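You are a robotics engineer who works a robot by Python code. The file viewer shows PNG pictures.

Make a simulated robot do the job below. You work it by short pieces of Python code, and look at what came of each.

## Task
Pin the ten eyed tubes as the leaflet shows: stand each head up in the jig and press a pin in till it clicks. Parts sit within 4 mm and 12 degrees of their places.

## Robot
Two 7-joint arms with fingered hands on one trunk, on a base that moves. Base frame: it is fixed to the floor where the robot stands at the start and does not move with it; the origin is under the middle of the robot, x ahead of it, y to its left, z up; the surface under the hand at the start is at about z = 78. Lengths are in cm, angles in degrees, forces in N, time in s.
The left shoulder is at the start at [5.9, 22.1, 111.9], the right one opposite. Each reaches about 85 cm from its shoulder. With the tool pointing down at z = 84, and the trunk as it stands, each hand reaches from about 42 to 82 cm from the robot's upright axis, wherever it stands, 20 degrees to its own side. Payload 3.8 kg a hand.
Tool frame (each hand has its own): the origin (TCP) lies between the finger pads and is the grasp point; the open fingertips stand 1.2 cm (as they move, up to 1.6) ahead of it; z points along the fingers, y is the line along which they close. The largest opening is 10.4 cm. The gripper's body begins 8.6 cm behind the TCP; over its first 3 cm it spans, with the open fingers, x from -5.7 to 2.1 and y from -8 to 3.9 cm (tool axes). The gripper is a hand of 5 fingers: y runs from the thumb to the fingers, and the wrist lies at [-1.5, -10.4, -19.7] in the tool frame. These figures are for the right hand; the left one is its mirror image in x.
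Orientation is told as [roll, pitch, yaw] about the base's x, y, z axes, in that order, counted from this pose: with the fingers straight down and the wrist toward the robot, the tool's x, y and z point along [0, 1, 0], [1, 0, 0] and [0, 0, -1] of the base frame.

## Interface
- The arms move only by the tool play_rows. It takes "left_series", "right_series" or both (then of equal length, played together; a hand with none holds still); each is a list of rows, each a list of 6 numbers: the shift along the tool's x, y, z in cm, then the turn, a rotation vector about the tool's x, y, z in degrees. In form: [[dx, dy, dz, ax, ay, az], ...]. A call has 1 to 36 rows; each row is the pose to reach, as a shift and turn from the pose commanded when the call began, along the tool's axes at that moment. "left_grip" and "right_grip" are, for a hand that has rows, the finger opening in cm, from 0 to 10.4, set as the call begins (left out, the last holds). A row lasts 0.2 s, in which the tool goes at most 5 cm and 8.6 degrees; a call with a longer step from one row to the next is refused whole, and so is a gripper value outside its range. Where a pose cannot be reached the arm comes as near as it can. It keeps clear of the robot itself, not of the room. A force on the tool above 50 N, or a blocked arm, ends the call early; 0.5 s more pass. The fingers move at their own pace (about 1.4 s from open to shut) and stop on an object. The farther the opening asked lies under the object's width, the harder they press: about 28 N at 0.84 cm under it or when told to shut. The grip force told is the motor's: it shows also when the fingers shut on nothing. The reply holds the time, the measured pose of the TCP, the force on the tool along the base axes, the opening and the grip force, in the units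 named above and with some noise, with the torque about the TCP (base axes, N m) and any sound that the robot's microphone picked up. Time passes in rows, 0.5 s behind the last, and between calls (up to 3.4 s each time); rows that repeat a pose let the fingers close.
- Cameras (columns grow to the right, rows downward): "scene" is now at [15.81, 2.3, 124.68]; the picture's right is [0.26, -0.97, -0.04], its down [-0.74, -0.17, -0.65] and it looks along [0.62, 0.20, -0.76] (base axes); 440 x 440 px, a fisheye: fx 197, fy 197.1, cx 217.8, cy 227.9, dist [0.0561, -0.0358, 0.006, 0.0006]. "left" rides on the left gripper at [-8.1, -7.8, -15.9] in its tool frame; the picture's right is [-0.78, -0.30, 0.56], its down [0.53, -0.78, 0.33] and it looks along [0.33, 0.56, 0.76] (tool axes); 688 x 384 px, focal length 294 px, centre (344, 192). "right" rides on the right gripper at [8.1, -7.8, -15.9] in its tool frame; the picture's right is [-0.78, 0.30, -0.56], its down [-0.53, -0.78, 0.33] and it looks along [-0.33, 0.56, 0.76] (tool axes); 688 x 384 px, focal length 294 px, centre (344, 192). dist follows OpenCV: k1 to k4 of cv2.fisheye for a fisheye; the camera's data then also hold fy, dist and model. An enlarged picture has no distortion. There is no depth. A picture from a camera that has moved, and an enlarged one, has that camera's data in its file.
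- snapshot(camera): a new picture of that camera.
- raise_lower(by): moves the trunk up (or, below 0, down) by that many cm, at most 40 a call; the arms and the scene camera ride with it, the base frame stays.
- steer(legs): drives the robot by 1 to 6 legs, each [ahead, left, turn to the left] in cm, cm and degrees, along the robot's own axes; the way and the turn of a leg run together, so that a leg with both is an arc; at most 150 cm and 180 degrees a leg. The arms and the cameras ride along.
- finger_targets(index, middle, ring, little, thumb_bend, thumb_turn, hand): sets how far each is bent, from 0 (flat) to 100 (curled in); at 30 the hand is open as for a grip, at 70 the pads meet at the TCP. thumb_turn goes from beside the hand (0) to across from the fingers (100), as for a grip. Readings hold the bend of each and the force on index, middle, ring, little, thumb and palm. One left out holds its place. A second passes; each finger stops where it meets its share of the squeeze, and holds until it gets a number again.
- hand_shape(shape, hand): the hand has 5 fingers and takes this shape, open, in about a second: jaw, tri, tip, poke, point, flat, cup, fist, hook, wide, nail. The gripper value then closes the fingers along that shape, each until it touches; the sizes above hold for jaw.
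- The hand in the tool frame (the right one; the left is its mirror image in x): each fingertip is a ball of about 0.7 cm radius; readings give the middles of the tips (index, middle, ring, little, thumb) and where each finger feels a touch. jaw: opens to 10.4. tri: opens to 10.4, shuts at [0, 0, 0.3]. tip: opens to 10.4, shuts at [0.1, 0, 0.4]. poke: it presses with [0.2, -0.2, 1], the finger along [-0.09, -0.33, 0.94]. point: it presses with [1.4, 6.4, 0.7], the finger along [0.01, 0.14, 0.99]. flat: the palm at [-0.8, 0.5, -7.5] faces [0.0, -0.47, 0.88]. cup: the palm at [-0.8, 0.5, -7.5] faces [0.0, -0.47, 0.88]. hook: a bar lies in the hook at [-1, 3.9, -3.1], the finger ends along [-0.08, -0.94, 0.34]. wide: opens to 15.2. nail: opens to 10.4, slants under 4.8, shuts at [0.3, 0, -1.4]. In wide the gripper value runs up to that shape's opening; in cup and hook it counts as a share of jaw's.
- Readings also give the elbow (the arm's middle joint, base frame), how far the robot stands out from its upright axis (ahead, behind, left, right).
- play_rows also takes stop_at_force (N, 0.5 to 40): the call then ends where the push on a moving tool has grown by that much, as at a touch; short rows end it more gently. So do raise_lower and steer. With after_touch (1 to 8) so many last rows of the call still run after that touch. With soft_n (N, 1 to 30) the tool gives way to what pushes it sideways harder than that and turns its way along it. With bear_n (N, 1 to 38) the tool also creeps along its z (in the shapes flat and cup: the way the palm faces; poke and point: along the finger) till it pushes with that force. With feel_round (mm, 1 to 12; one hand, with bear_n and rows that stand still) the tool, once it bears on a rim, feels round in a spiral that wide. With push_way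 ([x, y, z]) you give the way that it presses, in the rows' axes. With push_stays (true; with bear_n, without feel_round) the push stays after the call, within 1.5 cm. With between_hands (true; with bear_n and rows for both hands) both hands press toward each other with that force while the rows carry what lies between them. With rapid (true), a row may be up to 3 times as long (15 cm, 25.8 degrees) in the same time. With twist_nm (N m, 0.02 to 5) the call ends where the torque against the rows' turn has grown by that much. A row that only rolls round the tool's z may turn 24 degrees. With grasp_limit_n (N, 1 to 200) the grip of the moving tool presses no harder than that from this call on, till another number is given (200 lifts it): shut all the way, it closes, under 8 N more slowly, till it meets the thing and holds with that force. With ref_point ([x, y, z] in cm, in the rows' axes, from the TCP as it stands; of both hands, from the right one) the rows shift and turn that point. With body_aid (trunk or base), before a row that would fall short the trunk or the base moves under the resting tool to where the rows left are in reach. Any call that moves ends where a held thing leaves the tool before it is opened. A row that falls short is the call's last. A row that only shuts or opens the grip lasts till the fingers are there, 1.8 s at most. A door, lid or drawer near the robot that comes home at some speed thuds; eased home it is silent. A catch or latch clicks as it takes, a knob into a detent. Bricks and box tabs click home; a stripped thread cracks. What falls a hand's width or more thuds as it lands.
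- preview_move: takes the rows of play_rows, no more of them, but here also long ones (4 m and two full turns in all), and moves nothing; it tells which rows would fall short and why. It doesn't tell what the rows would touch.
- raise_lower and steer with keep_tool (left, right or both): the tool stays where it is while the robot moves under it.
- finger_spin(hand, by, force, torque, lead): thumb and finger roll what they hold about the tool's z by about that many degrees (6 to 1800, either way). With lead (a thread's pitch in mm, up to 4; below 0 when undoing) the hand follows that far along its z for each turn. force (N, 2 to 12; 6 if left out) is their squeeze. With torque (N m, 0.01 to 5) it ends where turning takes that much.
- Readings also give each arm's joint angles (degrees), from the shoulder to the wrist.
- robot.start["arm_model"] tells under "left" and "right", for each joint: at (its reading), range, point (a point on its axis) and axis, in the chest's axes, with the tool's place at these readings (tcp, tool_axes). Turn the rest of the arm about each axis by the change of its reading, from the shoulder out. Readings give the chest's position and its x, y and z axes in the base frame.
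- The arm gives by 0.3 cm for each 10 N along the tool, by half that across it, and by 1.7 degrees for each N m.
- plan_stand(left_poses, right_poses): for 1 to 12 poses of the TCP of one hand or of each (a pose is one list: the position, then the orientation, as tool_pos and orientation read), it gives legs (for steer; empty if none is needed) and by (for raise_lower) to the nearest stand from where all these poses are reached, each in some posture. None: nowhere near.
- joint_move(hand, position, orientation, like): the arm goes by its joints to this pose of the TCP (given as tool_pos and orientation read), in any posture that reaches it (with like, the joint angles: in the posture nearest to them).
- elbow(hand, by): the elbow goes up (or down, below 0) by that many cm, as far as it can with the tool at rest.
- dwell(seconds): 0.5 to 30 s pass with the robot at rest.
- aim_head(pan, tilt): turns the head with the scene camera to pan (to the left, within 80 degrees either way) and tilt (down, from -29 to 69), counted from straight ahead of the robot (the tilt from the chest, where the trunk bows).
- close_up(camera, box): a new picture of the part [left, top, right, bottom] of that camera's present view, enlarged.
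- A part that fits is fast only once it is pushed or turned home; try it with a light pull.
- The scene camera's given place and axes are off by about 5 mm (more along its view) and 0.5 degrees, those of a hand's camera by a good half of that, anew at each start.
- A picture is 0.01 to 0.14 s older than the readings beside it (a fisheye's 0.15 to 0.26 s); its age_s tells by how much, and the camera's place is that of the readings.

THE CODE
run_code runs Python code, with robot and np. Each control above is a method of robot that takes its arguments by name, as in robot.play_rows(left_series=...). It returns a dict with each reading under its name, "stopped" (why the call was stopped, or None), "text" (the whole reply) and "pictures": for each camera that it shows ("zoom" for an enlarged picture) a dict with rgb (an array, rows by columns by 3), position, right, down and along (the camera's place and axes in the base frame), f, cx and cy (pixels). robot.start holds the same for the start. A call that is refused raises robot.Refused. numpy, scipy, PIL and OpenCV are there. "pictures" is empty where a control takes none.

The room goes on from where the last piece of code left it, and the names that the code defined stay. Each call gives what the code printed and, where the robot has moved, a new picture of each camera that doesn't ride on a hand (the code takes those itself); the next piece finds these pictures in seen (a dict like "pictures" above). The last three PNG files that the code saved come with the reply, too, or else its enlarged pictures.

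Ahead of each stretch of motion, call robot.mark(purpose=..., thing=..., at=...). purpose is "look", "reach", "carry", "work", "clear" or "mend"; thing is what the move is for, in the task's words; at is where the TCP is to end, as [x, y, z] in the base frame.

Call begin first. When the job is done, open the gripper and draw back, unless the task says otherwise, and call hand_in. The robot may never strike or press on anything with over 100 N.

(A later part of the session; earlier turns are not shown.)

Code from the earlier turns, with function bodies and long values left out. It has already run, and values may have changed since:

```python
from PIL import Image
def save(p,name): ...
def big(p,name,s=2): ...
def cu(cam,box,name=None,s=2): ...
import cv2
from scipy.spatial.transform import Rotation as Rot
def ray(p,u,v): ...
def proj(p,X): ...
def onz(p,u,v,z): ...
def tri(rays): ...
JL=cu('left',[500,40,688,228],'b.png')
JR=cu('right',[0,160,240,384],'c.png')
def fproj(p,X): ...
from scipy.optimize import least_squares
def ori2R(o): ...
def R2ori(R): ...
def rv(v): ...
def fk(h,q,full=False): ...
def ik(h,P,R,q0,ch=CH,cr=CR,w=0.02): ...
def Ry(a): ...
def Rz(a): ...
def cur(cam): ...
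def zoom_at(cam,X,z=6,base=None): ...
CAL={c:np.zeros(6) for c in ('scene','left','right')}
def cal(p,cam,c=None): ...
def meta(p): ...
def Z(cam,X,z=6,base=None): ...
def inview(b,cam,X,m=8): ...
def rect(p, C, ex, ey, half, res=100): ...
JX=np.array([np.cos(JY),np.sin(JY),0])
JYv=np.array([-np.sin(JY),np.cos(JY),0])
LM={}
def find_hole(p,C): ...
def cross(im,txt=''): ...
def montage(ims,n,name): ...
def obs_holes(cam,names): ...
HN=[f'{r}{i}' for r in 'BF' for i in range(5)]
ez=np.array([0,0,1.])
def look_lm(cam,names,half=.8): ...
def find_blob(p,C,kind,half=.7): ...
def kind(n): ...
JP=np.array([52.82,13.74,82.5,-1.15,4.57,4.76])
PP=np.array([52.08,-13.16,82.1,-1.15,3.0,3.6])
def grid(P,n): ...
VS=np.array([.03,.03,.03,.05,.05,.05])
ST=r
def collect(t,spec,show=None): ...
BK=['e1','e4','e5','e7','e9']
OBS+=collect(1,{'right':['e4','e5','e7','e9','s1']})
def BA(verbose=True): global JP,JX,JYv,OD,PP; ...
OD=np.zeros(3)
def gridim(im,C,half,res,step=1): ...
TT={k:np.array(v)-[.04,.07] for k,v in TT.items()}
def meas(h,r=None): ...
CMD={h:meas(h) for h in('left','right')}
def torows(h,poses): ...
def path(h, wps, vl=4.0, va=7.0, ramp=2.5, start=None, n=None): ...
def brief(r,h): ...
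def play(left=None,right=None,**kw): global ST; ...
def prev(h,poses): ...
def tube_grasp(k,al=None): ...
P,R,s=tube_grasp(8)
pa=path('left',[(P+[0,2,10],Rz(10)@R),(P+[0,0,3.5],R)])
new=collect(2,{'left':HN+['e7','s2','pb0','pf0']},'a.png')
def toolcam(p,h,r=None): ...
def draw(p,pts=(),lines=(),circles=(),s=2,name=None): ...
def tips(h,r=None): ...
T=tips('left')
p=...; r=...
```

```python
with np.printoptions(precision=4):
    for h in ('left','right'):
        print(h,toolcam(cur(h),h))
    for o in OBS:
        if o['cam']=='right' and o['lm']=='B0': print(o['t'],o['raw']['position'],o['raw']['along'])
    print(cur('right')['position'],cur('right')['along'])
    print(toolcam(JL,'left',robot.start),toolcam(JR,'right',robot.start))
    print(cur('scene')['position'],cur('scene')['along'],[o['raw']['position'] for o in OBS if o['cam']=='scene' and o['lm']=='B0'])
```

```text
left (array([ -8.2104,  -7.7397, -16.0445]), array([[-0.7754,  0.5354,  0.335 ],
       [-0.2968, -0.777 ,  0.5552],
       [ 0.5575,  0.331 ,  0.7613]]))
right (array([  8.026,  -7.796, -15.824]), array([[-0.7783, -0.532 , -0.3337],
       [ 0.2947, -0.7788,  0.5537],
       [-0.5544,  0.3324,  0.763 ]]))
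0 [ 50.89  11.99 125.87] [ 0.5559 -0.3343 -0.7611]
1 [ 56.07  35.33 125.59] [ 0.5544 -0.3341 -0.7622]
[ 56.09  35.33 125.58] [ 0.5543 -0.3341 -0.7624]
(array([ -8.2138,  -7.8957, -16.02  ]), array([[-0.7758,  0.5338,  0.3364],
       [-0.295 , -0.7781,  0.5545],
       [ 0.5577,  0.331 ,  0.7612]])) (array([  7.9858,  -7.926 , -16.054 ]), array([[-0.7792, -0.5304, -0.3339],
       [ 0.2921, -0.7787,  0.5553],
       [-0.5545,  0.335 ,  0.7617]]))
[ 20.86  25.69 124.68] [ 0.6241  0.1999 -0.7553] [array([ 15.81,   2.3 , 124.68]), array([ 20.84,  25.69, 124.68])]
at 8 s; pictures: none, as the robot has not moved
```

```python
def orth(M):
    U,_,Vt=np.linalg.svd(M);return U@Vt
MN={'left':orth(np.array([[-.776,-.296,.557],[.534,-.778,.332],[.335,.555,.762]]).T)}
MN['right']=np.diag([-1,1,1.])@MN['left']@np.diag([1,1,1.])
MN['right']=orth(np.array([[-.776,.296,-.557],[-.534,-.778,.332],[-.335,.555,.762]]).T)
TN={'left':np.array([-8.1,-7.8,-15.9]),'right':np.array([8.1,-7.8,-15.9])}
def tool(h,p=None):
    p=p or cur(h)
    R=orth(np.stack([p['right'],p['down'],p['along']],1).astype(float))@MN[h].T
    return np.array(p['position'])-R@TN[h],R
def cerr(h):
    P,R=tool(h);print(h,'rest',P,'err',P-CMD[h][0],'rot',np.degrees(Rot.from_matrix(R@CMD[h][1].T).as_rotvec()))
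cerr('left');cerr('right')
def tips(h,r=None):
    r=r or ST;P,R=tool(h);T=np.array(r[h+'_fingertips']);return P+T[[0,4]]@R.T
Told=meas('left')[0]+np.array(ST['left_fingertips'])[[0,4]]@meas('left')[1].T
pl=Z('left',Told.mean(0),6);ps=Z('scene',Told.mean(0),12)
T=tips('left')
OBS+=new
OBS+=[dict(cam='left',raw=pl['raw'],lm='X',fix=T[0],uv=np.array([629,122])/2,t=2,own=True,sig=.05),
      dict(cam='left',raw=pl['raw'],lm='X',fix=T[1],uv=np.array([773,540])/2,t=2,own=True,sig=.05),
      dict(cam='scene',raw=ps['raw'],lm='X',fix=T[0],uv=np.array([524,444])/2,t=1,sig=.07),
      dict(cam='scene',raw=ps['raw'],lm='X',fix=T[1],uv=np.array([366,411])/2,t=1,sig=.07)]
def BA(verbose=True):
    global JP,PP,JX,JYv,OD
    free=sorted({o['lm'] for o in OBS if o['lm'][0] not in 'BFpX'})
    views=sorted({(o['cam'],o['t']) for o in OBS});vi={v:i for i,v in enumerate(views)}
    VSs=np.array([VS*(3 if v[1]==0 else 1) for v in views])
    cams=('scene','left','right');nf=len(free)
    x0=np.r_[np.concatenate([CAL[c] for c in cams]),JP,PP,np.concatenate([LM[n] for n in free]),np.zeros(6*len(views)),OD]
    Ms=np.array([orth(np.stack([o['raw'][k] for k in('right','down','along')],1).astype(float)) for o in OBS])
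    pos=np.array([o['raw']['position'] for o in OBS])
    xy=np.array([(o['uv']-np.array([o['raw']['cx'],o['raw']['cy']]))/o['raw']['f'] for o in OBS])
    dirs=np.c_[xy,np.ones(len(xy))];dirs/=np.linalg.norm(dirs,axis=1)[:,None]
    ci=np.array([cams.index(o['cam']) for o in OBS]);vv=np.array([vi[o['cam'],o['t']] for o in OBS])
    t0=np.array([o['t']==0 for o in OBS]);own=np.array([0. if o.get('own') else 1. for o in OBS])[:,None]
    fx=np.array([o['lm']=='X' for o in OBS]);FX=np.array([o['fix'] for o in OBS if o['lm']=='X'])
    sig=np.array([o.get('sig',.035 if o['cam']=='scene' else .025) for o in OBS])
    names=sorted({o['lm'] for o in OBS});li=np.array([names.index(o['lm']) for o in OBS])
    def unpack(x):
        L={}
        for n in names:
            L[n]=np.zeros(3) if n=='X' else grid(x[18:24],n) if n[0] in'BF' else grid(x[24:30],n) if n[0]=='p' else x[30+3*free.index(n):33+3*free.index(n)]
        return L
    def res(x,raw=False):
        L=unpack(x);X=np.array([L[n] for n in names])[li];X[fx]=FX
        V=x[30+3*nf:-3].reshape(-1,6)
        X[t0]=X[t0]@Rz(x[-1]).T+np.r_[x[-3:-1],0]
        c=x[:18].reshape(3,6)[ci]+V[vv]*own
        d=np.einsum('nij,nj->ni',Ms@Rot.from_rotvec(np.radians(c[:,3:])).as_matrix(),dirs)
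        o=pos+np.einsum('nij,nj->ni',Ms,c[:,:3])
        w=X-o;e=w-d*(w*d).sum(1)[:,None]
        if raw: return e
        pr=np.r_[x[:6]/[.4,.4,.6,.4,.4,.4],x[6:12]/[.25,.25,.35,.3,.3,.3],x[12:18]/[.25,.25,.35,.3,.3,.3],(V/VSs).ravel(),(x[30:30+3*nf]-x0[30:30+3*nf])/2,(x[18:30]-x0[18:30])/2,x[-3:]/[.3,.3,.2]]
        return np.r_[(e/sig[:,None]).ravel(),pr]
    s=least_squares(res,x0,loss='soft_l1',f_scale=2.5);x=s.x
    for k,c in enumerate(cams): CAL[c]=x[6*k:6*k+6].copy()
    JP=x[18:24].copy();PP=x[24:30].copy();OD=x[-3:].copy()
    LM.update(unpack(x))
    for r in 'BF':
        for i in range(5): LM[f'{r}{i}']=grid(JP,f'{r}{i}');LM[f'p{r.lower()}{i}']=grid(PP,f'p{r.lower()}{i}')
    a=np.radians(JP[3]);JX=np.array([np.cos(a),np.sin(a),0]);JYv=np.array([-np.sin(a),np.cos(a),0])
    e=res(x,True)
    if verbose:
        sd=np.sqrt(np.diag(np.linalg.inv(s.jac.T@s.jac)))
        for k,c in enumerate(cams): print(c,CAL[c],'+-',sd[6*k:6*k+6])
        print('jig',JP,'+-',sd[18:24]);print('pins',PP,'+-',sd[24:30]);print('odo',OD)
        V=x[30+3*nf:-3].reshape(-1,6)
        for v in views: print(v,'rms %.3f'%np.sqrt((e[vv==vi[v]]**2).sum(1).mean()),(vv==vi[v]).sum(),V[vi[v]])
        print('fixed',e[fx])
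    return e
LM0={n:LM[n].copy() for n in BK}
e=BA()
print({n:LM[n]-LM0[n] for n in BK})
```

```text
left rest [54.18 36.34 84.04] err [ 0.05  0.01 -0.01] rot [-0.02  0.24  0.22]
right rest [ 63.88  27.25 109.67] err [-0.01 -0.04 -0.11] rot [0.06 0.04 0.  ]
scene [ 0.08  0.18 -0.25 -0.02 -0.3  -0.41] +- [0.12 0.18 0.13 0.18 0.12 0.12]
left [-0.06  0.18 -0.47 -0.08  0.11  0.05] +- [0.05 0.06 0.09 0.11 0.1  0.1 ]
right [ 0.1  -0.07 -0.07  0.02 -0.02  0.04] +- [0.13 0.15 0.13 0.2  0.17 0.15]
jig [52.79 13.81 82.25 -1.16  4.59  4.78] +- [0.07 0.08 0.08 0.12 0.01 0.02]
pins [ 52.2  -13.17  81.99  -1.21   3.     3.61] +- [0.12 0.16 0.1  0.16 0.01 0.02]
odo [-0.09 -0.09  0.05]
('left', 0) rms 0.012 14 [-0.02  0.01  0.08  0.03 -0.06  0.02]
('left', 1) rms 0.008 5 [ 0.   -0.   -0.    0.01  0.01 -0.  ]
('left', 2) rms 0.017 14 [ 0.01  0.01 -0.01 -0.01  0.01 -0.  ]
('right', 0) rms 0.009 13 [-0.01  0.04  0.08  0.01  0.04 -0.08]
('right', 1) rms 0.038 6 [ 0.   -0.01 -0.01 -0.   -0.    0.01]
('scene', 0) rms 0.016 28 [-0.01  0.   -0.06 -0.04  0.02 -0.02]
('scene', 1) rms 0.019 30 [ 0.    0.    0.01  0.   -0.01 -0.  ]
fixed [[ 0.01  0.01 -0.  ]
 [ 0.03 -0.03  0.01]
 [-0.01  0.07  0.01]
 [-0.01 -0.01 -0.01]]
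{'e1': array([-0.1 ,  0.09, -0.13]), 'e4': array([-0.09,  0.04, -0.13]), 'e5': array([-0.09,  0.02, -0.13]), 'e7': array([-0.08, -0.02, -0.12]), 'e9': array([-0.08, -0.05, -0.12])}
at 8 s; pictures: 205_zoom.png, 207_zoom.png
```

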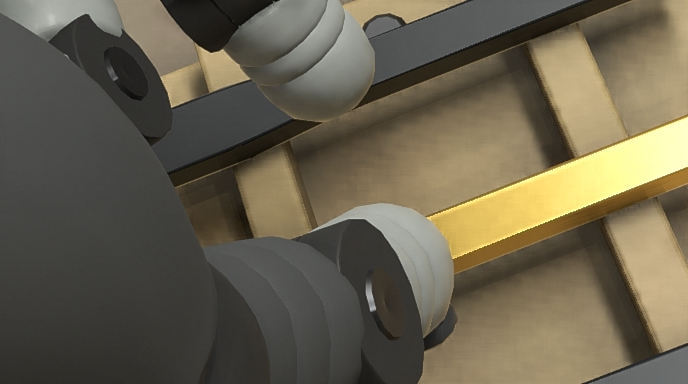

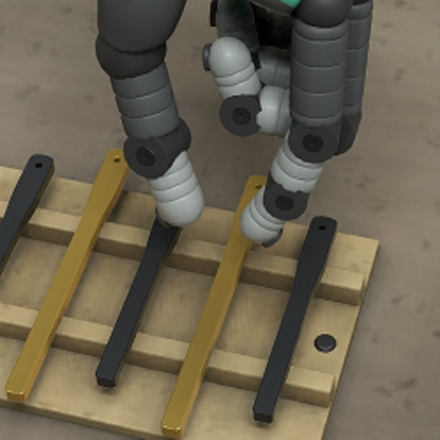

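```python
for k in TT:
    y=TT[k][0][1];TT[k]=TT[k]+[-.09,-.05+(y-33.6)*.0065]
zt=np.mean([LM[n][2] for n in BK]);print(zt)
from scipy.ndimage import map_coordinates
W_=.68;TH=.55
def lying(k):
    e,f=TT[k];u=np.r_[(e-f)/np.linalg.norm(e-f),0]
    return np.r_[f,zt-TH/2],np.stack([u,np.cross(ez,u),ez],1)   # foot centre; columns: along, width, thickness
def box_edges(F,M,cam,s0,s1,W,T,foot=True):
    # silhouette edges of the shank, in tube coordinates (as signs for width/thickness)
    c=M.T@(cam-F);E=[]
    vis=lambda ax,sg,half: sg*c[ax]>half
    for sw in(-1,1):
        for sn in(-1,1):
            if vis(1,sw,W/2)!=vis(2,sn,T/2): E.append((np.array([s0,sw,sn]),np.array([s1,sw,sn]),int(max(4,(s1-s0)*6))))
    if foot:
        vf=c[0]<0
        for sw in(-1,1):
            if vis(1,sw,W/2)!=vf: E.append((np.array([0,sw,-.6]),np.array([0,sw,.6]),3))
        for sn in(-1,1):
            if vis(2,sn,T/2)!=vf: E.append((np.array([0,-.6,sn]),np.array([0,.6,sn]),4))
    return E
def fit_tube(F,M,views,prior=None,dims=False,iters=(.25,.12,.06),name=None,W=None,T=None):
    # views: [(picture, s0, s1, foot)]
    F0,M0=np.array(F),np.array(M);W=W or W_;T=T or TH;x=np.zeros(8)
    ims=[cv2.GaussianBlur(np.asarray(v[0]['rgb']).astype(np.float32),(0,0),.7) for v in views]
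    def st(x): return F0+M0@x[:3],M0@rv(x[3:6]),W+x[6],T+x[7]
    def w3(x,L):
        F,M,w,t=st(x);return F+(L*[1,w/2,t/2])@M.T
    for rng in iters:
        D=[]
        for (p,s0,s1,ft),im in zip(views,ims):
            F,M,w,t=st(x);Ls=[];Ns=[];Us=[]
            sc=p['f']/((F-p['position'])@p['along']);H,Wd=im.shape[:2]
            for A,B,n in box_edges(F,M,p['position'],s0,s1,w,t,ft):
                L=A+np.linspace(0,1,n)[:,None]*(B-A);uv=proj(p,w3(x,L));d=uv[-1]-uv[0]
                if np.linalg.norm(d)<2: continue
                d/=np.linalg.norm(d);nn=np.array([-d[1],d[0]])
                cc=proj(p,w3(x,np.array([[max(L[:,0].mean(),.3),0,0]])))[0]
                if (uv.mean(0)-cc)@nn<0: nn=-nn
                o=np.arange(-max(rng*sc,2.),max(rng*sc,2.)+.01,.25)
                for l,u in zip(L,uv):
                    if not(6<u[0]<Wd-6 and 6<u[1]<H-6): continue
                    g=0
                    for a in(-1.5,0,1.5):
                        q=u+a*d+o[:,None]*nn
                        g=g+np.stack([map_coordinates(im[...,c],[q[:,1]-.5,q[:,0]-.5],order=1,mode='nearest') for c in range(3)],1)/3
                    gr=np.linalg.norm(np.gradient(g,axis=0),axis=1)*4
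                    pk=[i for i in range(1,len(o)-1) if gr[i]>=gr[i-1] and gr[i]>=gr[i+1] and gr[i]>max(5,.45*gr.max())]
                    if not pk: continue
                    i=pk[-1]
                    Ls.append(l);Ns.append(nn);Us.append(u+o[i]*nn)
            if Ls: D.append((p,np.array(Ls),np.array(Ns),np.array(Us),max(.012*sc,.35)))
        def res(x):
            r=[((proj(p,w3(x,L))-U)*N).sum(1)/sg/1.5 for p,L,N,U,sg in D]
            pr=prior(*st(x)[:2]) if prior else x[:6]/[.5,.5,.5,3,3,3]
            return np.r_[np.concatenate(r),pr,x[6:]/(.1 if dims else .001)]
        s=least_squares(res,x,loss='cauchy',f_scale=1.5);x=s.x
    F,M,w,t=st(x);sd=np.sqrt(np.diag(np.linalg.inv(s.jac.T@s.jac)))
    rr=s.fun[:sum(len(d[1]) for d in D)]
    info=f'dx {x} sd {sd[:6]} inl {np.mean(np.abs(rr)<1.5):.2f} n {len(rr)}'
    if name:
        out=[]
        for p,s0,s1,ft in views:
            ln=[(w3(x,A[None])[0],w3(x,B[None])[0]) for A,B,n in box_edges(F,M,p['position'],s0,s1,w,t,ft)]
            im=draw(p,lines=ln,s=2);uv=proj(p,np.array(ln).reshape(-1,3))*2
            lo=np.maximum(uv.min(0)-70,0).astype(int);hi=(uv.max(0)+70).astype(int)
            out.append(im[lo[1]:hi[1],lo[0]:hi[0]])
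        Hh=max(i.shape[0] for i in out)
        Image.fromarray(np.concatenate([np.pad(i,((0,Hh-i.shape[0]),(0,4),(0,0))) for i in out],1)).save(name)
    return F,M,w,t,info
for k,nm in ((8,'a.png'),(7,'b.png'),(6,'c.png')):
    F,M=lying(k)
    F2,M2,w,t,info=fit_tube(F,M,[(Z('left',F+2.2*M[:,0],5),.2,4.5,True),(Z('scene',F+3*M[:,0],12),.2,4.5,True)],dims=True,iters=(.12,.08,.05),name=nm,prior=lambda F_,M_:np.r_[(F_-F)/.3,np.degrees(Rot.from_matrix(M.T@M_).as_rotvec())/[.1,.1,2]])
    print(k,F,F2,w,t,info)
```

```text
80.37074873422745
8 [47.73 36.42 80.1 ] [47.69 36.44 80.15] 0.6728340773901041 0.4982936126974765 dx [-0.04  0.03  0.05 -0.04  0.02  0.09 -0.01 -0.05] sd [0.01 0.01 0.01 0.11 0.1  0.11] inl 0.94 n 109
7 [49.07 39.13 80.1 ] [49.05 39.11 80.16] 0.6289836506849799 0.6669231496519754 dx [-0.02 -0.03  0.07  0.07  0.01  0.24 -0.05  0.12] sd [0.01 0.   0.01 0.14 0.1  0.1 ] inl 0.97 n 112
6 [47.83 41.85 80.1 ] [47.79 41.84 80.12] 0.6243676189437695 0.6952244074094323 dx [-0.04 -0.01  0.02  0.03 -0.01  0.16 -0.06  0.15] sd [0.01 0.   0.01 0.11 0.1  0.08] inl 0.96 n 113
at 8 s; pictures: a.png, b.png, c.png
```

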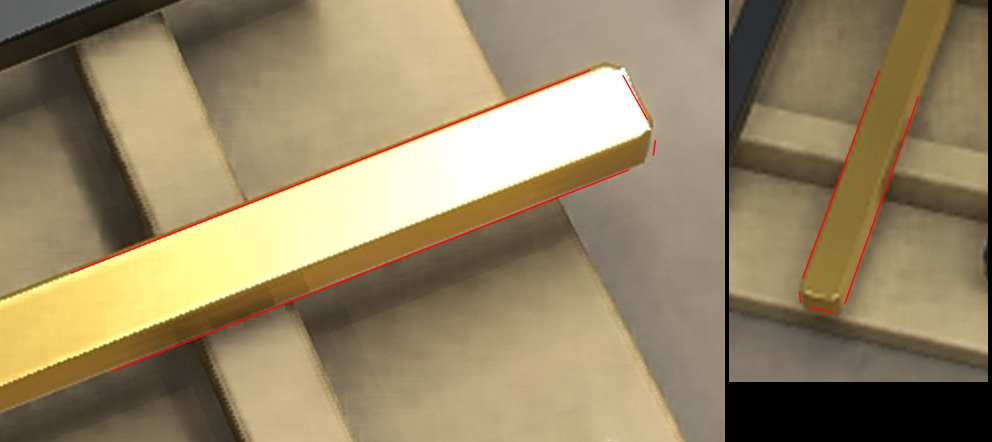

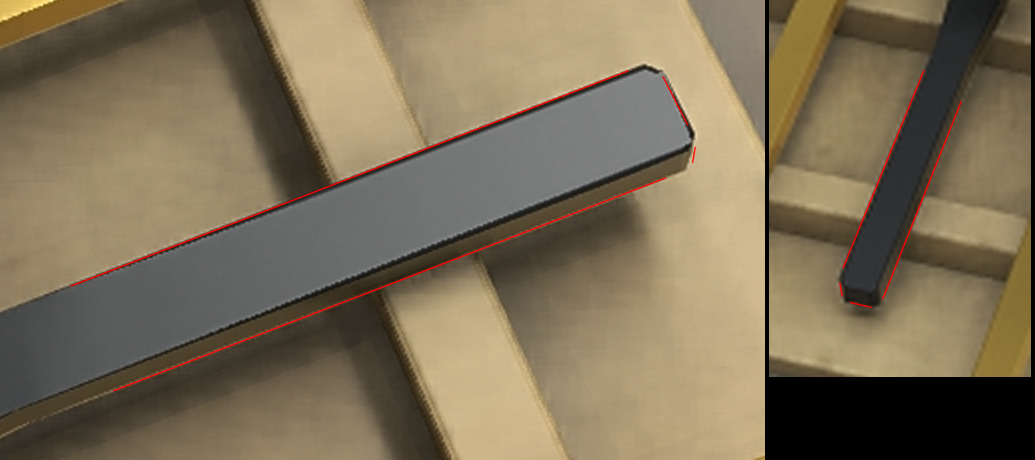

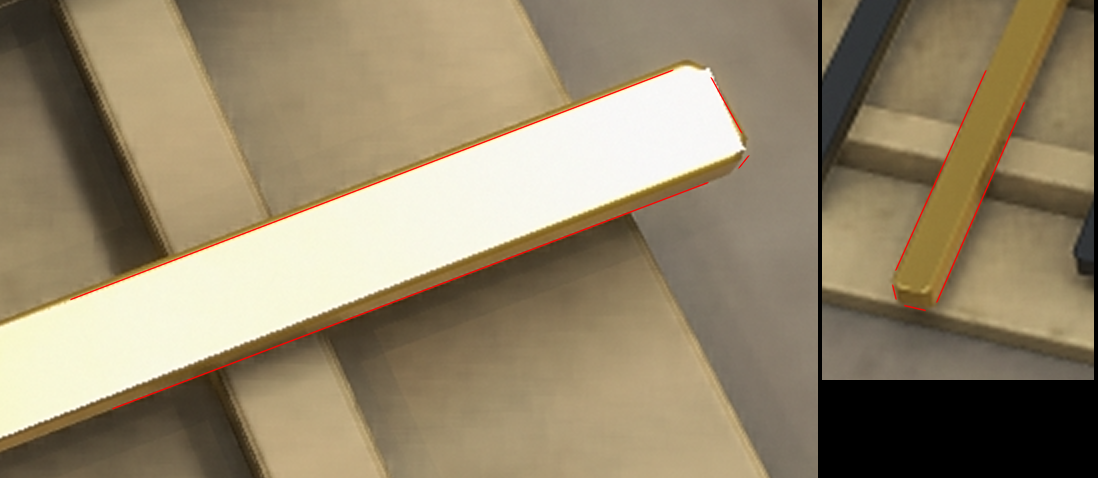

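```python
W_=.67;TH=.53;PINCH=np.array([-.02,0,.37])
def bias(h):
    P,R=tool(h);return P-CMD[h][0],R@CMD[h][1].T
def unb(P,R,b): return P-b[0],b[1].T@R
P,R,s=tube_grasp(8);P=P+[0,0,-.02]
b=bias('left');Pc,Rc=unb(P,R,b)
robot.mark(purpose='reach',thing='brass tube',at=[float(v) for v in P])
pa=path('left',[(Pc,Rc)],vl=1.6);print(len(pa))
r=play(left=pa,stop_at_force=5)
cerr('left');print(r['left_finger forces'])
big(Z('scene',P,12),'a.png');big(Z('left',P,5),'b.png')
```

```text
5
t=9.6 left pos [53.9  36.38 80.27] err [-0.09  0.09 -0.17] rot [ 0.08  0.14 -0.1 ] F [0.5, 0.0, 0.4] M [-0.01, 0.01, -0.02] w 1.12 g 0.1 stopped None
   > left joints allow a turn about the tool's z of: [40.0, -220.0]
left rest [53.87 36.28 80.43] err [-0.12 -0.01 -0.01] rot [ 0.13  0.14 -0.08]
[0.1, 0.1, 0.0, 0.0, 0.1, 0.0]
at 10 s; pictures: scene, a.png, b.png
```

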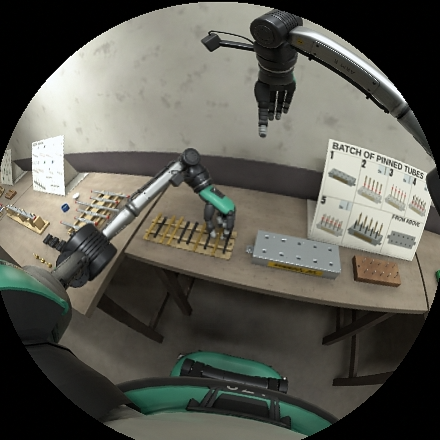

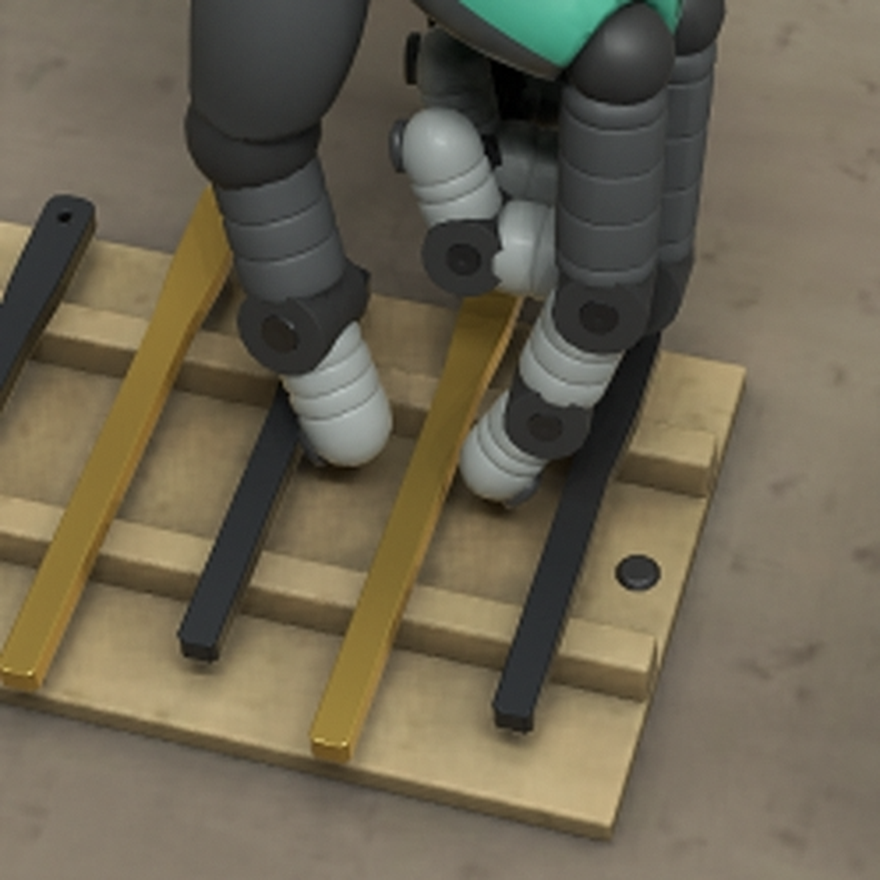

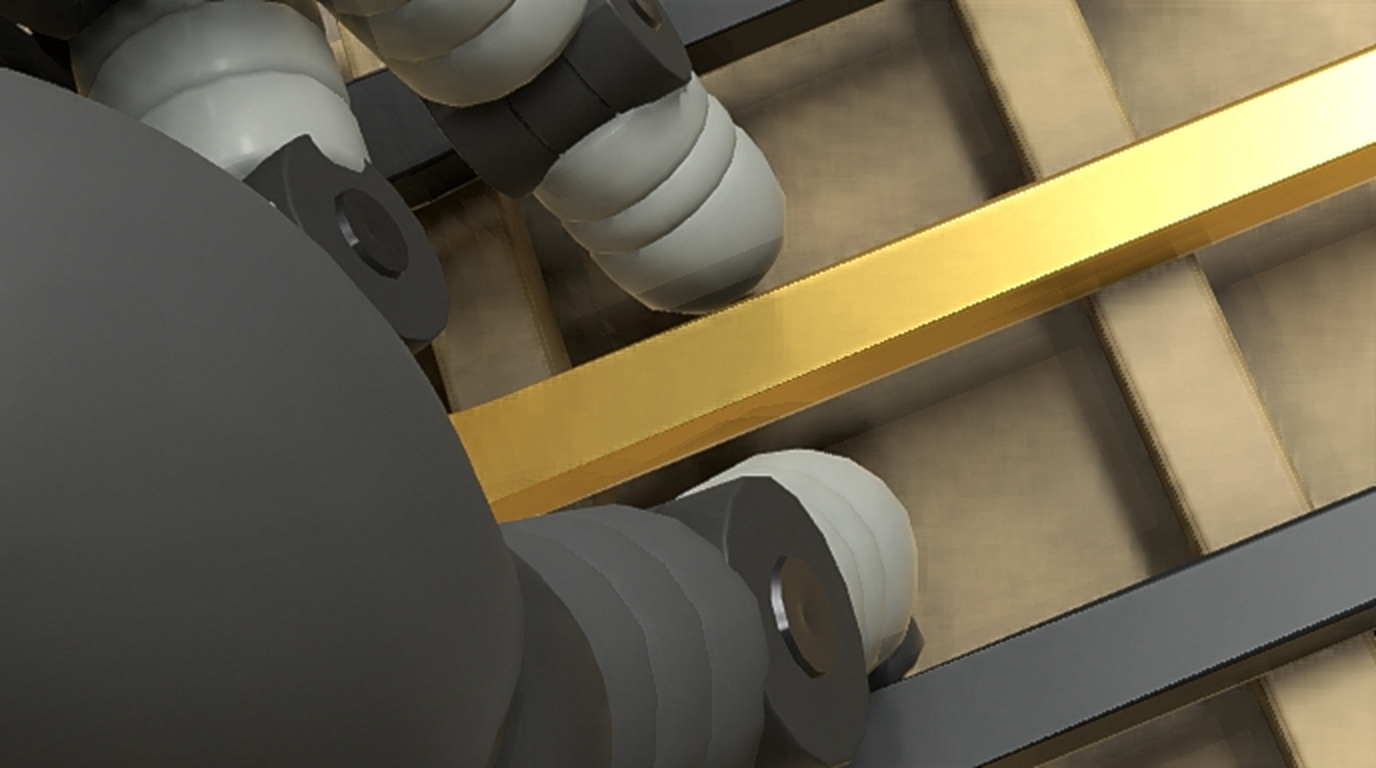

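```python
robot.mark(purpose='reach',thing='brass tube',at=[float(v) for v in P])
r=play(left=[CMD['left']],left_grip=0,grasp_limit_n=16)
print(r['left_finger forces'],r['left_fingertips'])
Pg,Rg=tool('left');F,M=lying(8)
big(Z('left',P,5),'b.png')
```

```text
t=10.9 left pos [53.72 36.43 80.32] err [-0.27  0.14 -0.12] rot [ 0.28  0.14 -0.  ] F [-4.5, 0.8, 1.8] M [0.0, 0.01, 0.07] w 0.21 g 15.3 stopped None
   > left_mean force: [-1.17, 0.24, 0.55]
   > right_mean force: [0.1, 0.0, 0.06]
   > left joints allow a turn about the tool's z of: [40.0, -220.0]
[17.7, 0.1, 0.1, 0.1, 23.3, 0.0] [[-0.38, -0.13, 0.11], [0.86, -0.45, -5.44], [2.54, -0.72, -6.05], [3.53, -0.79, -6.66], [0.83, -0.08, -0.16]]
at 11 s; pictures: scene, b.png
```

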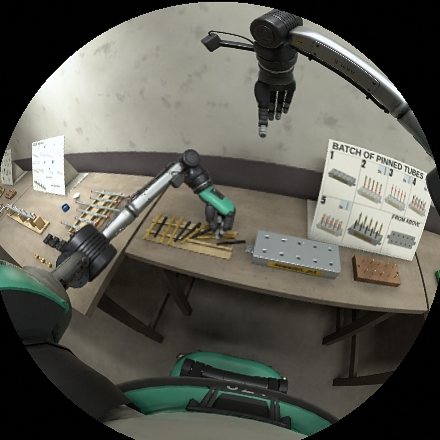

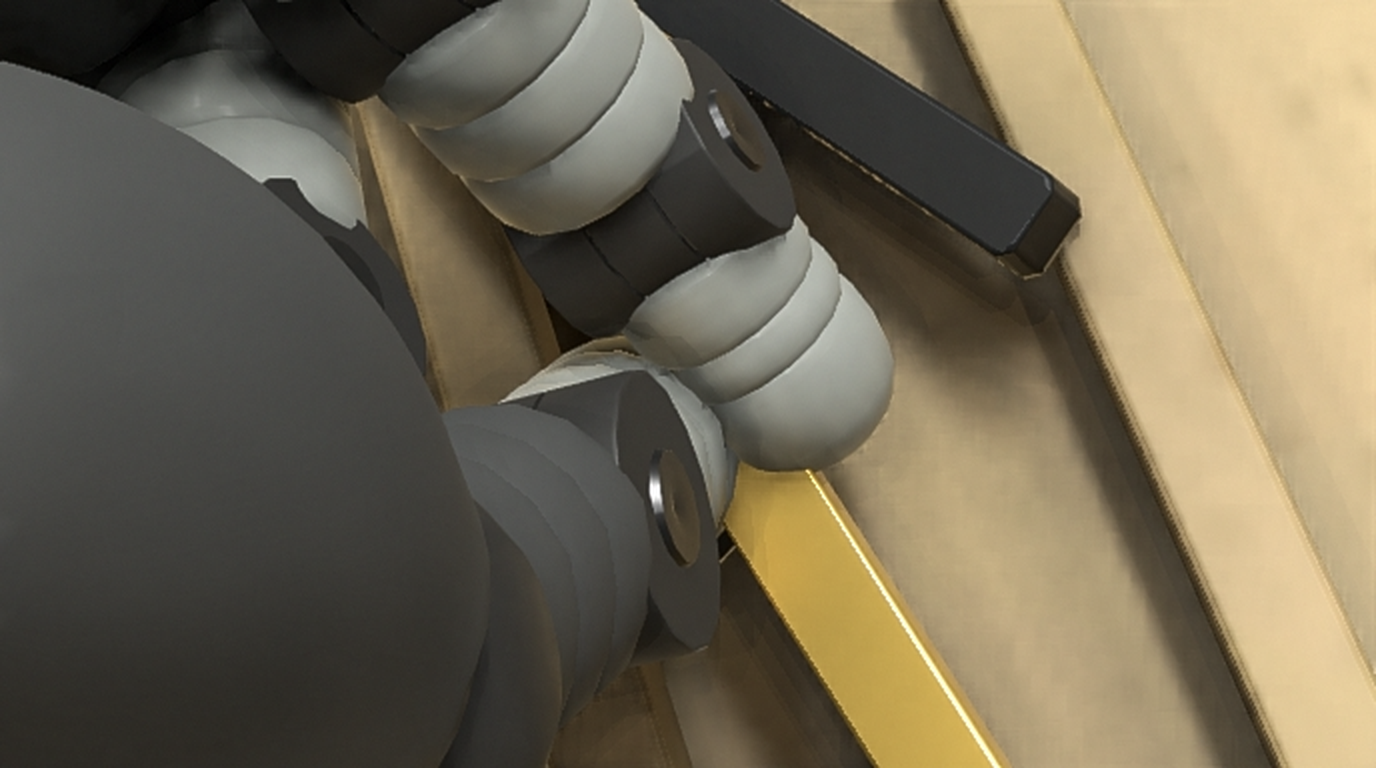

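```python
big(Z('scene',[53.5,42,80],4.5),'a.png',3);big(cur('left'),'b.png');big(Z('right',[53.5,40,80],2.5),'c.png')
print(ST['text'])
```

```text
time: 10.9
left_tool_pos: [53.72, 36.43, 80.32]
left_orientation: [-21.9, 0.3, -91.3]
left_ft_force: [-4.5, 0.8, 1.8]
left_mean force: [-1.17, 0.24, 0.55]
left_moment: [0.0, 0.01, 0.07]
left_gripper_width: 0.21
left_grip_force: 15.3
left_shape: tip
left_bend: [72.0, 97.0, 99.0, 100.0, 71.0, 100.0]
left_finger forces: [17.7, 0.1, 0.1, 0.1, 23.3, 0.0]
left_fingertips: [[-0.38, -0.13, 0.11], [0.86, -0.45, -5.44], [2.54, -0.72, -6.05], [3.53, -0.79, -6.66], [0.83, -0.08, -0.16]]
left_touch: [[-0.07, 0.17, 0.23], -, -, -, [0.79, -0.2, 0.08]]
left_joint angles: [56.7, 28.4, -40.2, 72.2, 89.1, -99.1, -53.6]
left_elbow: [32.03, 57.91, 95.46]
right_tool_pos: [63.72, 27.46, 109.87]
right_orientation: [-0.1, 0.0, 0.1]
right_ft_force: [0.5, 0.6, 0.2]
right_mean force: [0.1, 0.0, 0.06]
right_moment: [-0.01, -0.02, -0.01]
right_gripper_width: 10.37
right_grip_force: 0.0
right_shape: jaw
right_bend: [30.0, 30.0, 30.0, 30.0, 30.0, 97.0]
right_finger forces: [0.1, 0.0, 0.1, 0.0, 0.0, 0.0]
right_fingertips: [[0.59, 5.81, 0.27], [-1.05, 5.93, 0.39], [-2.77, 5.92, 0.0], [-4.23, 5.66, -1.86], [0.1, -5.91, 0.19]]
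right_joint angles: [109.5, 11.2, -72.5, 77.6, -118.8, 94.6, -119.0]
right_elbow: [39.63, -1.7, 117.79]
left joints allow a turn about the tool's z of: [40.0, -220.0]
trunk travel left (down, up): [-20.0, 25.6]
robot x, y, heading: [4.81, 23.08, 0.0]
stands out: [66.3, 36.2, 42.2, 35.6]
chest position: [6.91, 23.58, 112.55]
chest axes: [[0.9852, 0.0002, -0.1712], [-0.0003, 1.0, -0.0002], [0.1712, 0.0002, 0.9852]]
head pan, tilt: [15.0, 39.5]
at 11 s; pictures: a.png, b.png, c.png
```

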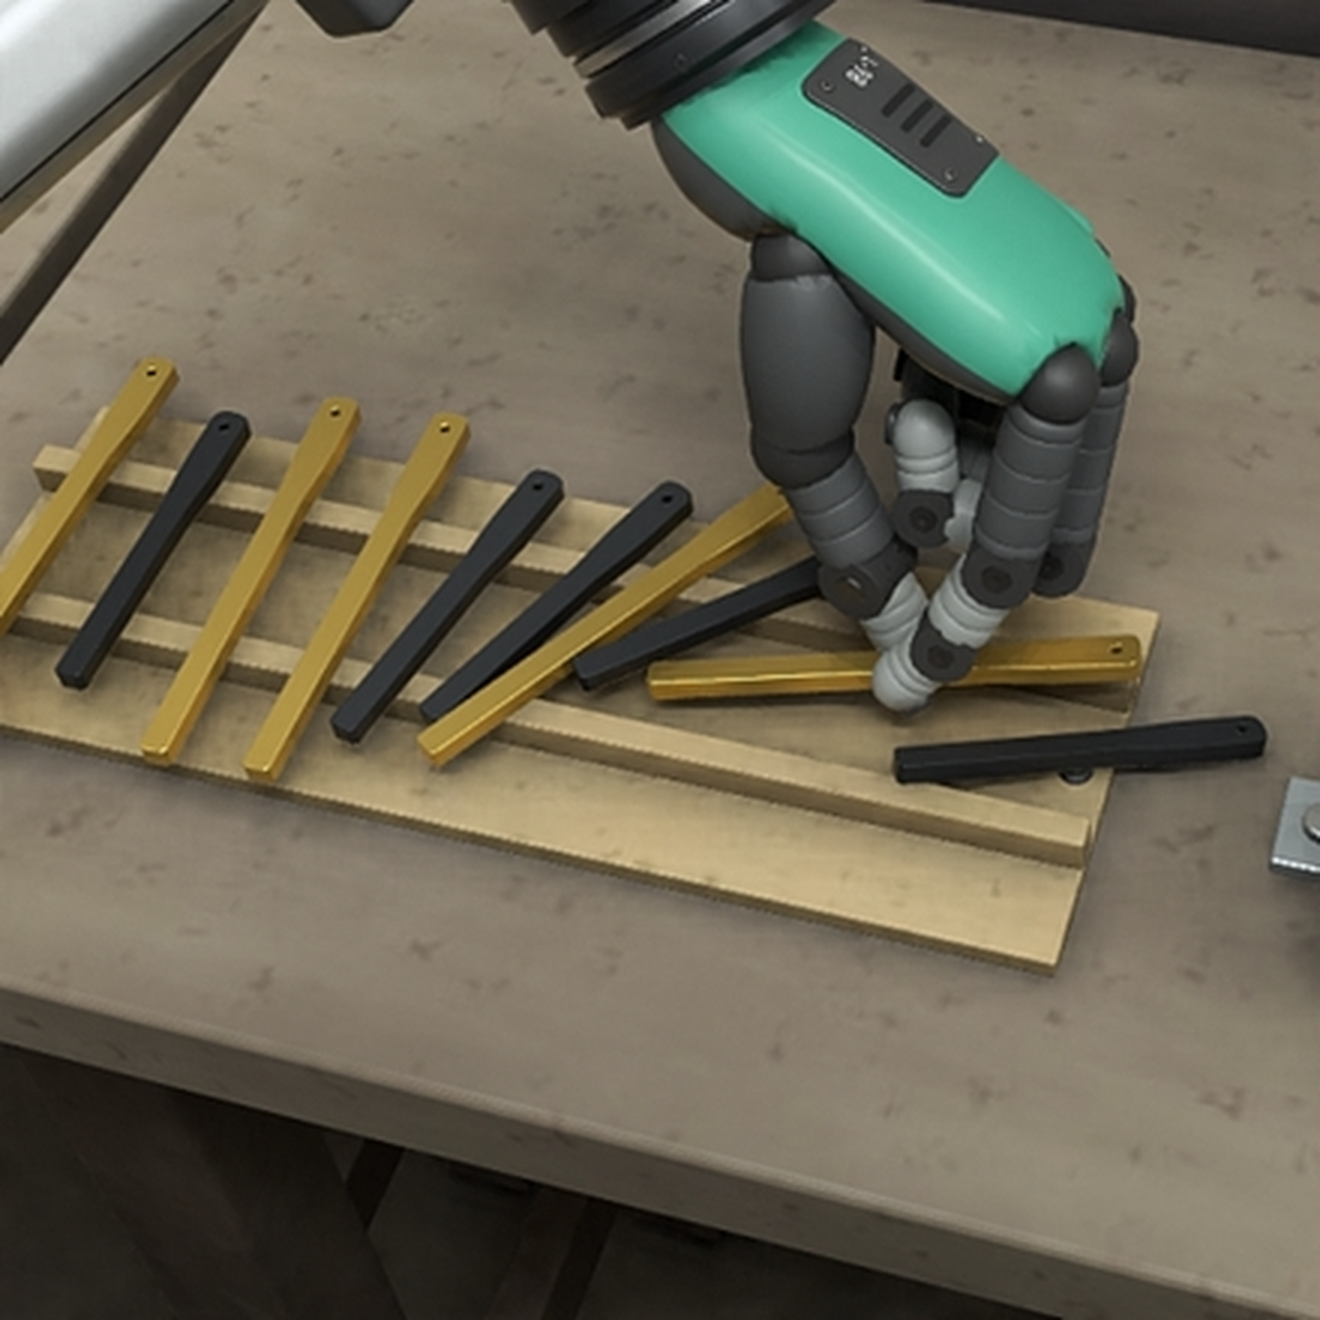

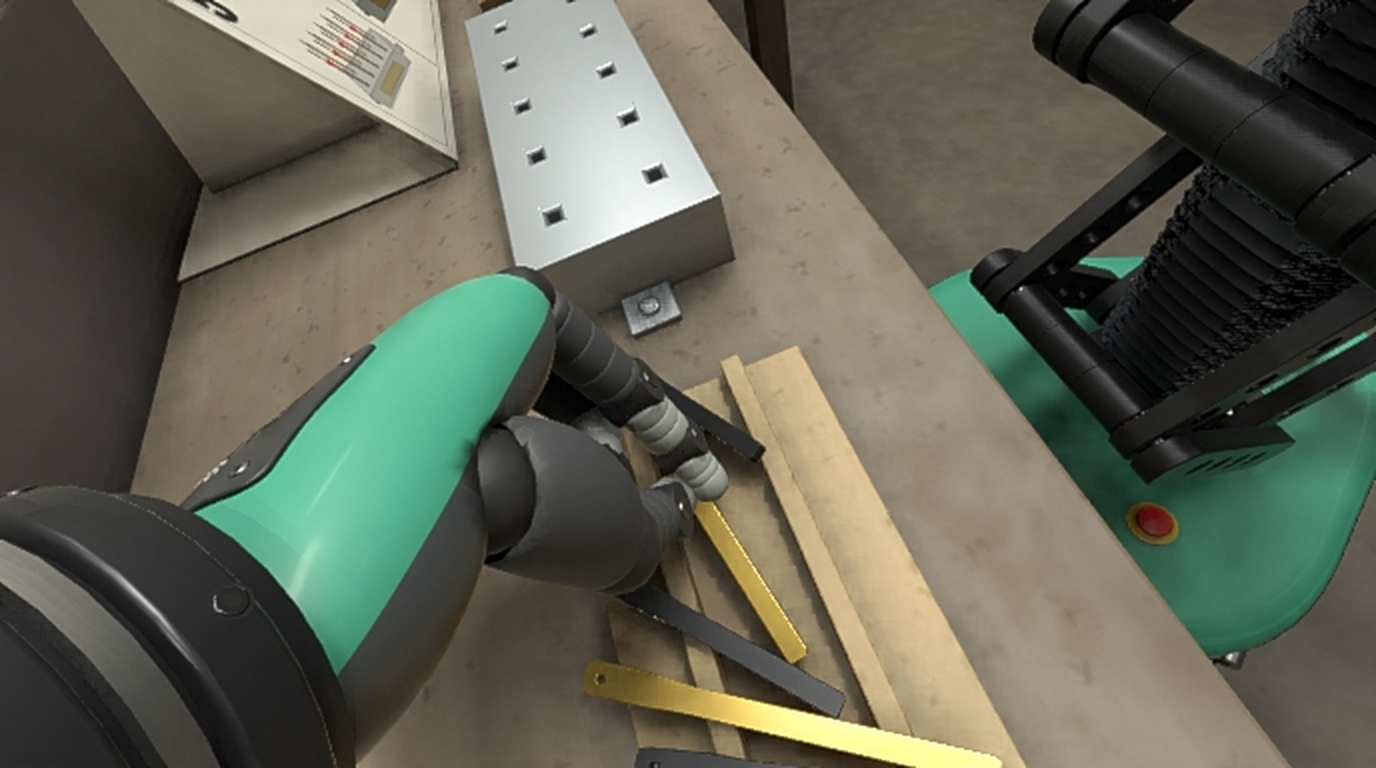

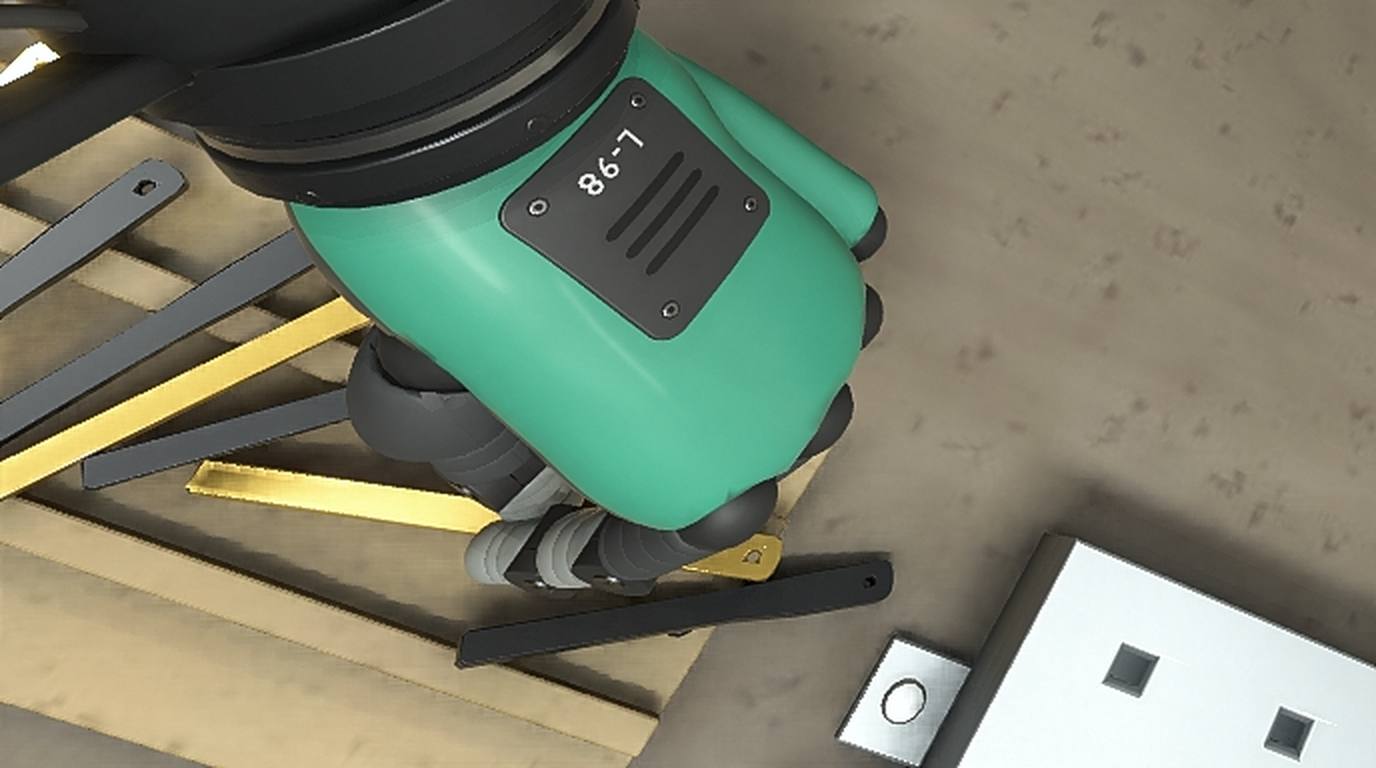

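```python
a=Z('scene',[53.5,42,80],4.5);b_=cal(cur('left'),'left');c=Z('right',[53.5,40,80],2.5)
print('foot8',tri([ray(a,657/3,672/3),ray(b_,797/2,655/2),ray(c,203/2,476/2)]))
print('eye8',tri([ray(a,1117/3,648/3),ray(c,754/2,556/2)]))
print('eye9',tri([ray(a,1242/3,730/3),ray(c,870/2,581/2)]),'foot9',tri([ray(a,900/3,755/3),ray(c,463/2,645/2)]))
print(tips('left'))
```

```text
foot8 (array([52.84, 42.29, 79.96]), [0.027, 0.01, 0.025])
eye8 (array([54.84, 32.09, 81.33]), [0.01, 0.01])
eye9 (array([55.12, 29.2 , 78.89]), [0.017, 0.017]) foot9 (array([51.56, 36.18, 80.41]), [0.019, 0.019])
[[53.36 36.57 80.53]
 [54.58 36.49 80.32]]
at 11 s; pictures: 240_zoom.png, 243_zoom.png
```

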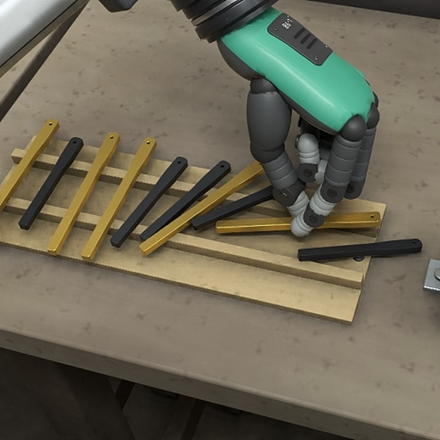

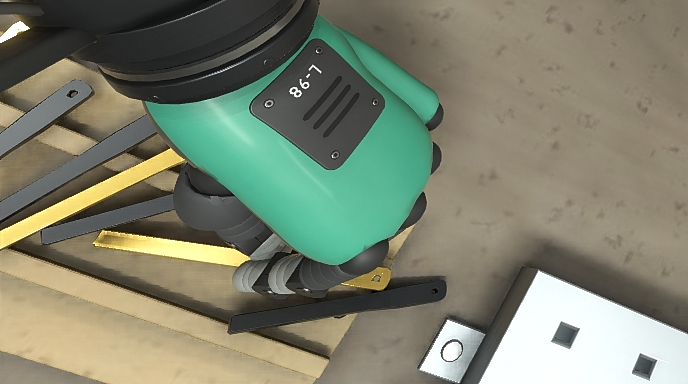

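```python
robot.mark(purpose='mend',thing='brass tube',at=[53.8,36.3,80.4])
r=robot.dwell(seconds=.5);ST=r;brief(r,'left')
for k in('left_fingertips','left_touch','left_finger forces','left_bend'): print(k,r.get(k))
T=tips('left');print(T)
draw(Z('left',T.mean(0),4),circles=[(t,.7) for t in T],name='b.png')
draw(Z('scene',T.mean(0),7),circles=[(t,.7) for t in T],name='a.png',s=3)
draw(Z('right',T.mean(0),4),circles=[(t,.7) for t in T],name='c.png');
```

```text
t=11.6 left pos [53.73 36.44 80.32] err [-0.26  0.15 -0.12] rot [ 0.38  0.13 -0.  ] F [-5.0, 1.6, 2.3] M [0.0, 0.01, 0.07] w 0.15 g 16.0 stopped None
   > left_mean force: [-5.63, 1.65, 2.01]
   > right_mean force: [0.02, -0.23, -0.07]
left_fingertips [[-0.38, -0.13, 0.11], [0.95, -0.34, -5.84], [2.52, -0.56, -6.51], [3.68, -0.5, -7.05], [0.83, -0.08, -0.16]]
left_touch [[-0.06, 0.23, 0.18], None, None, None, [0.75, -0.22, 0.09]]
left_finger forces [17.3, 0.1, 0.0, 0.1, 23.3, 0.0]
left_bend [72.0, 100.0, 100.0, 100.0, 71.0, 100.0]
[[53.36 36.57 80.52]
 [54.58 36.49 80.32]]
at 12 s; pictures: scene, b.png, a.png, c.png
```

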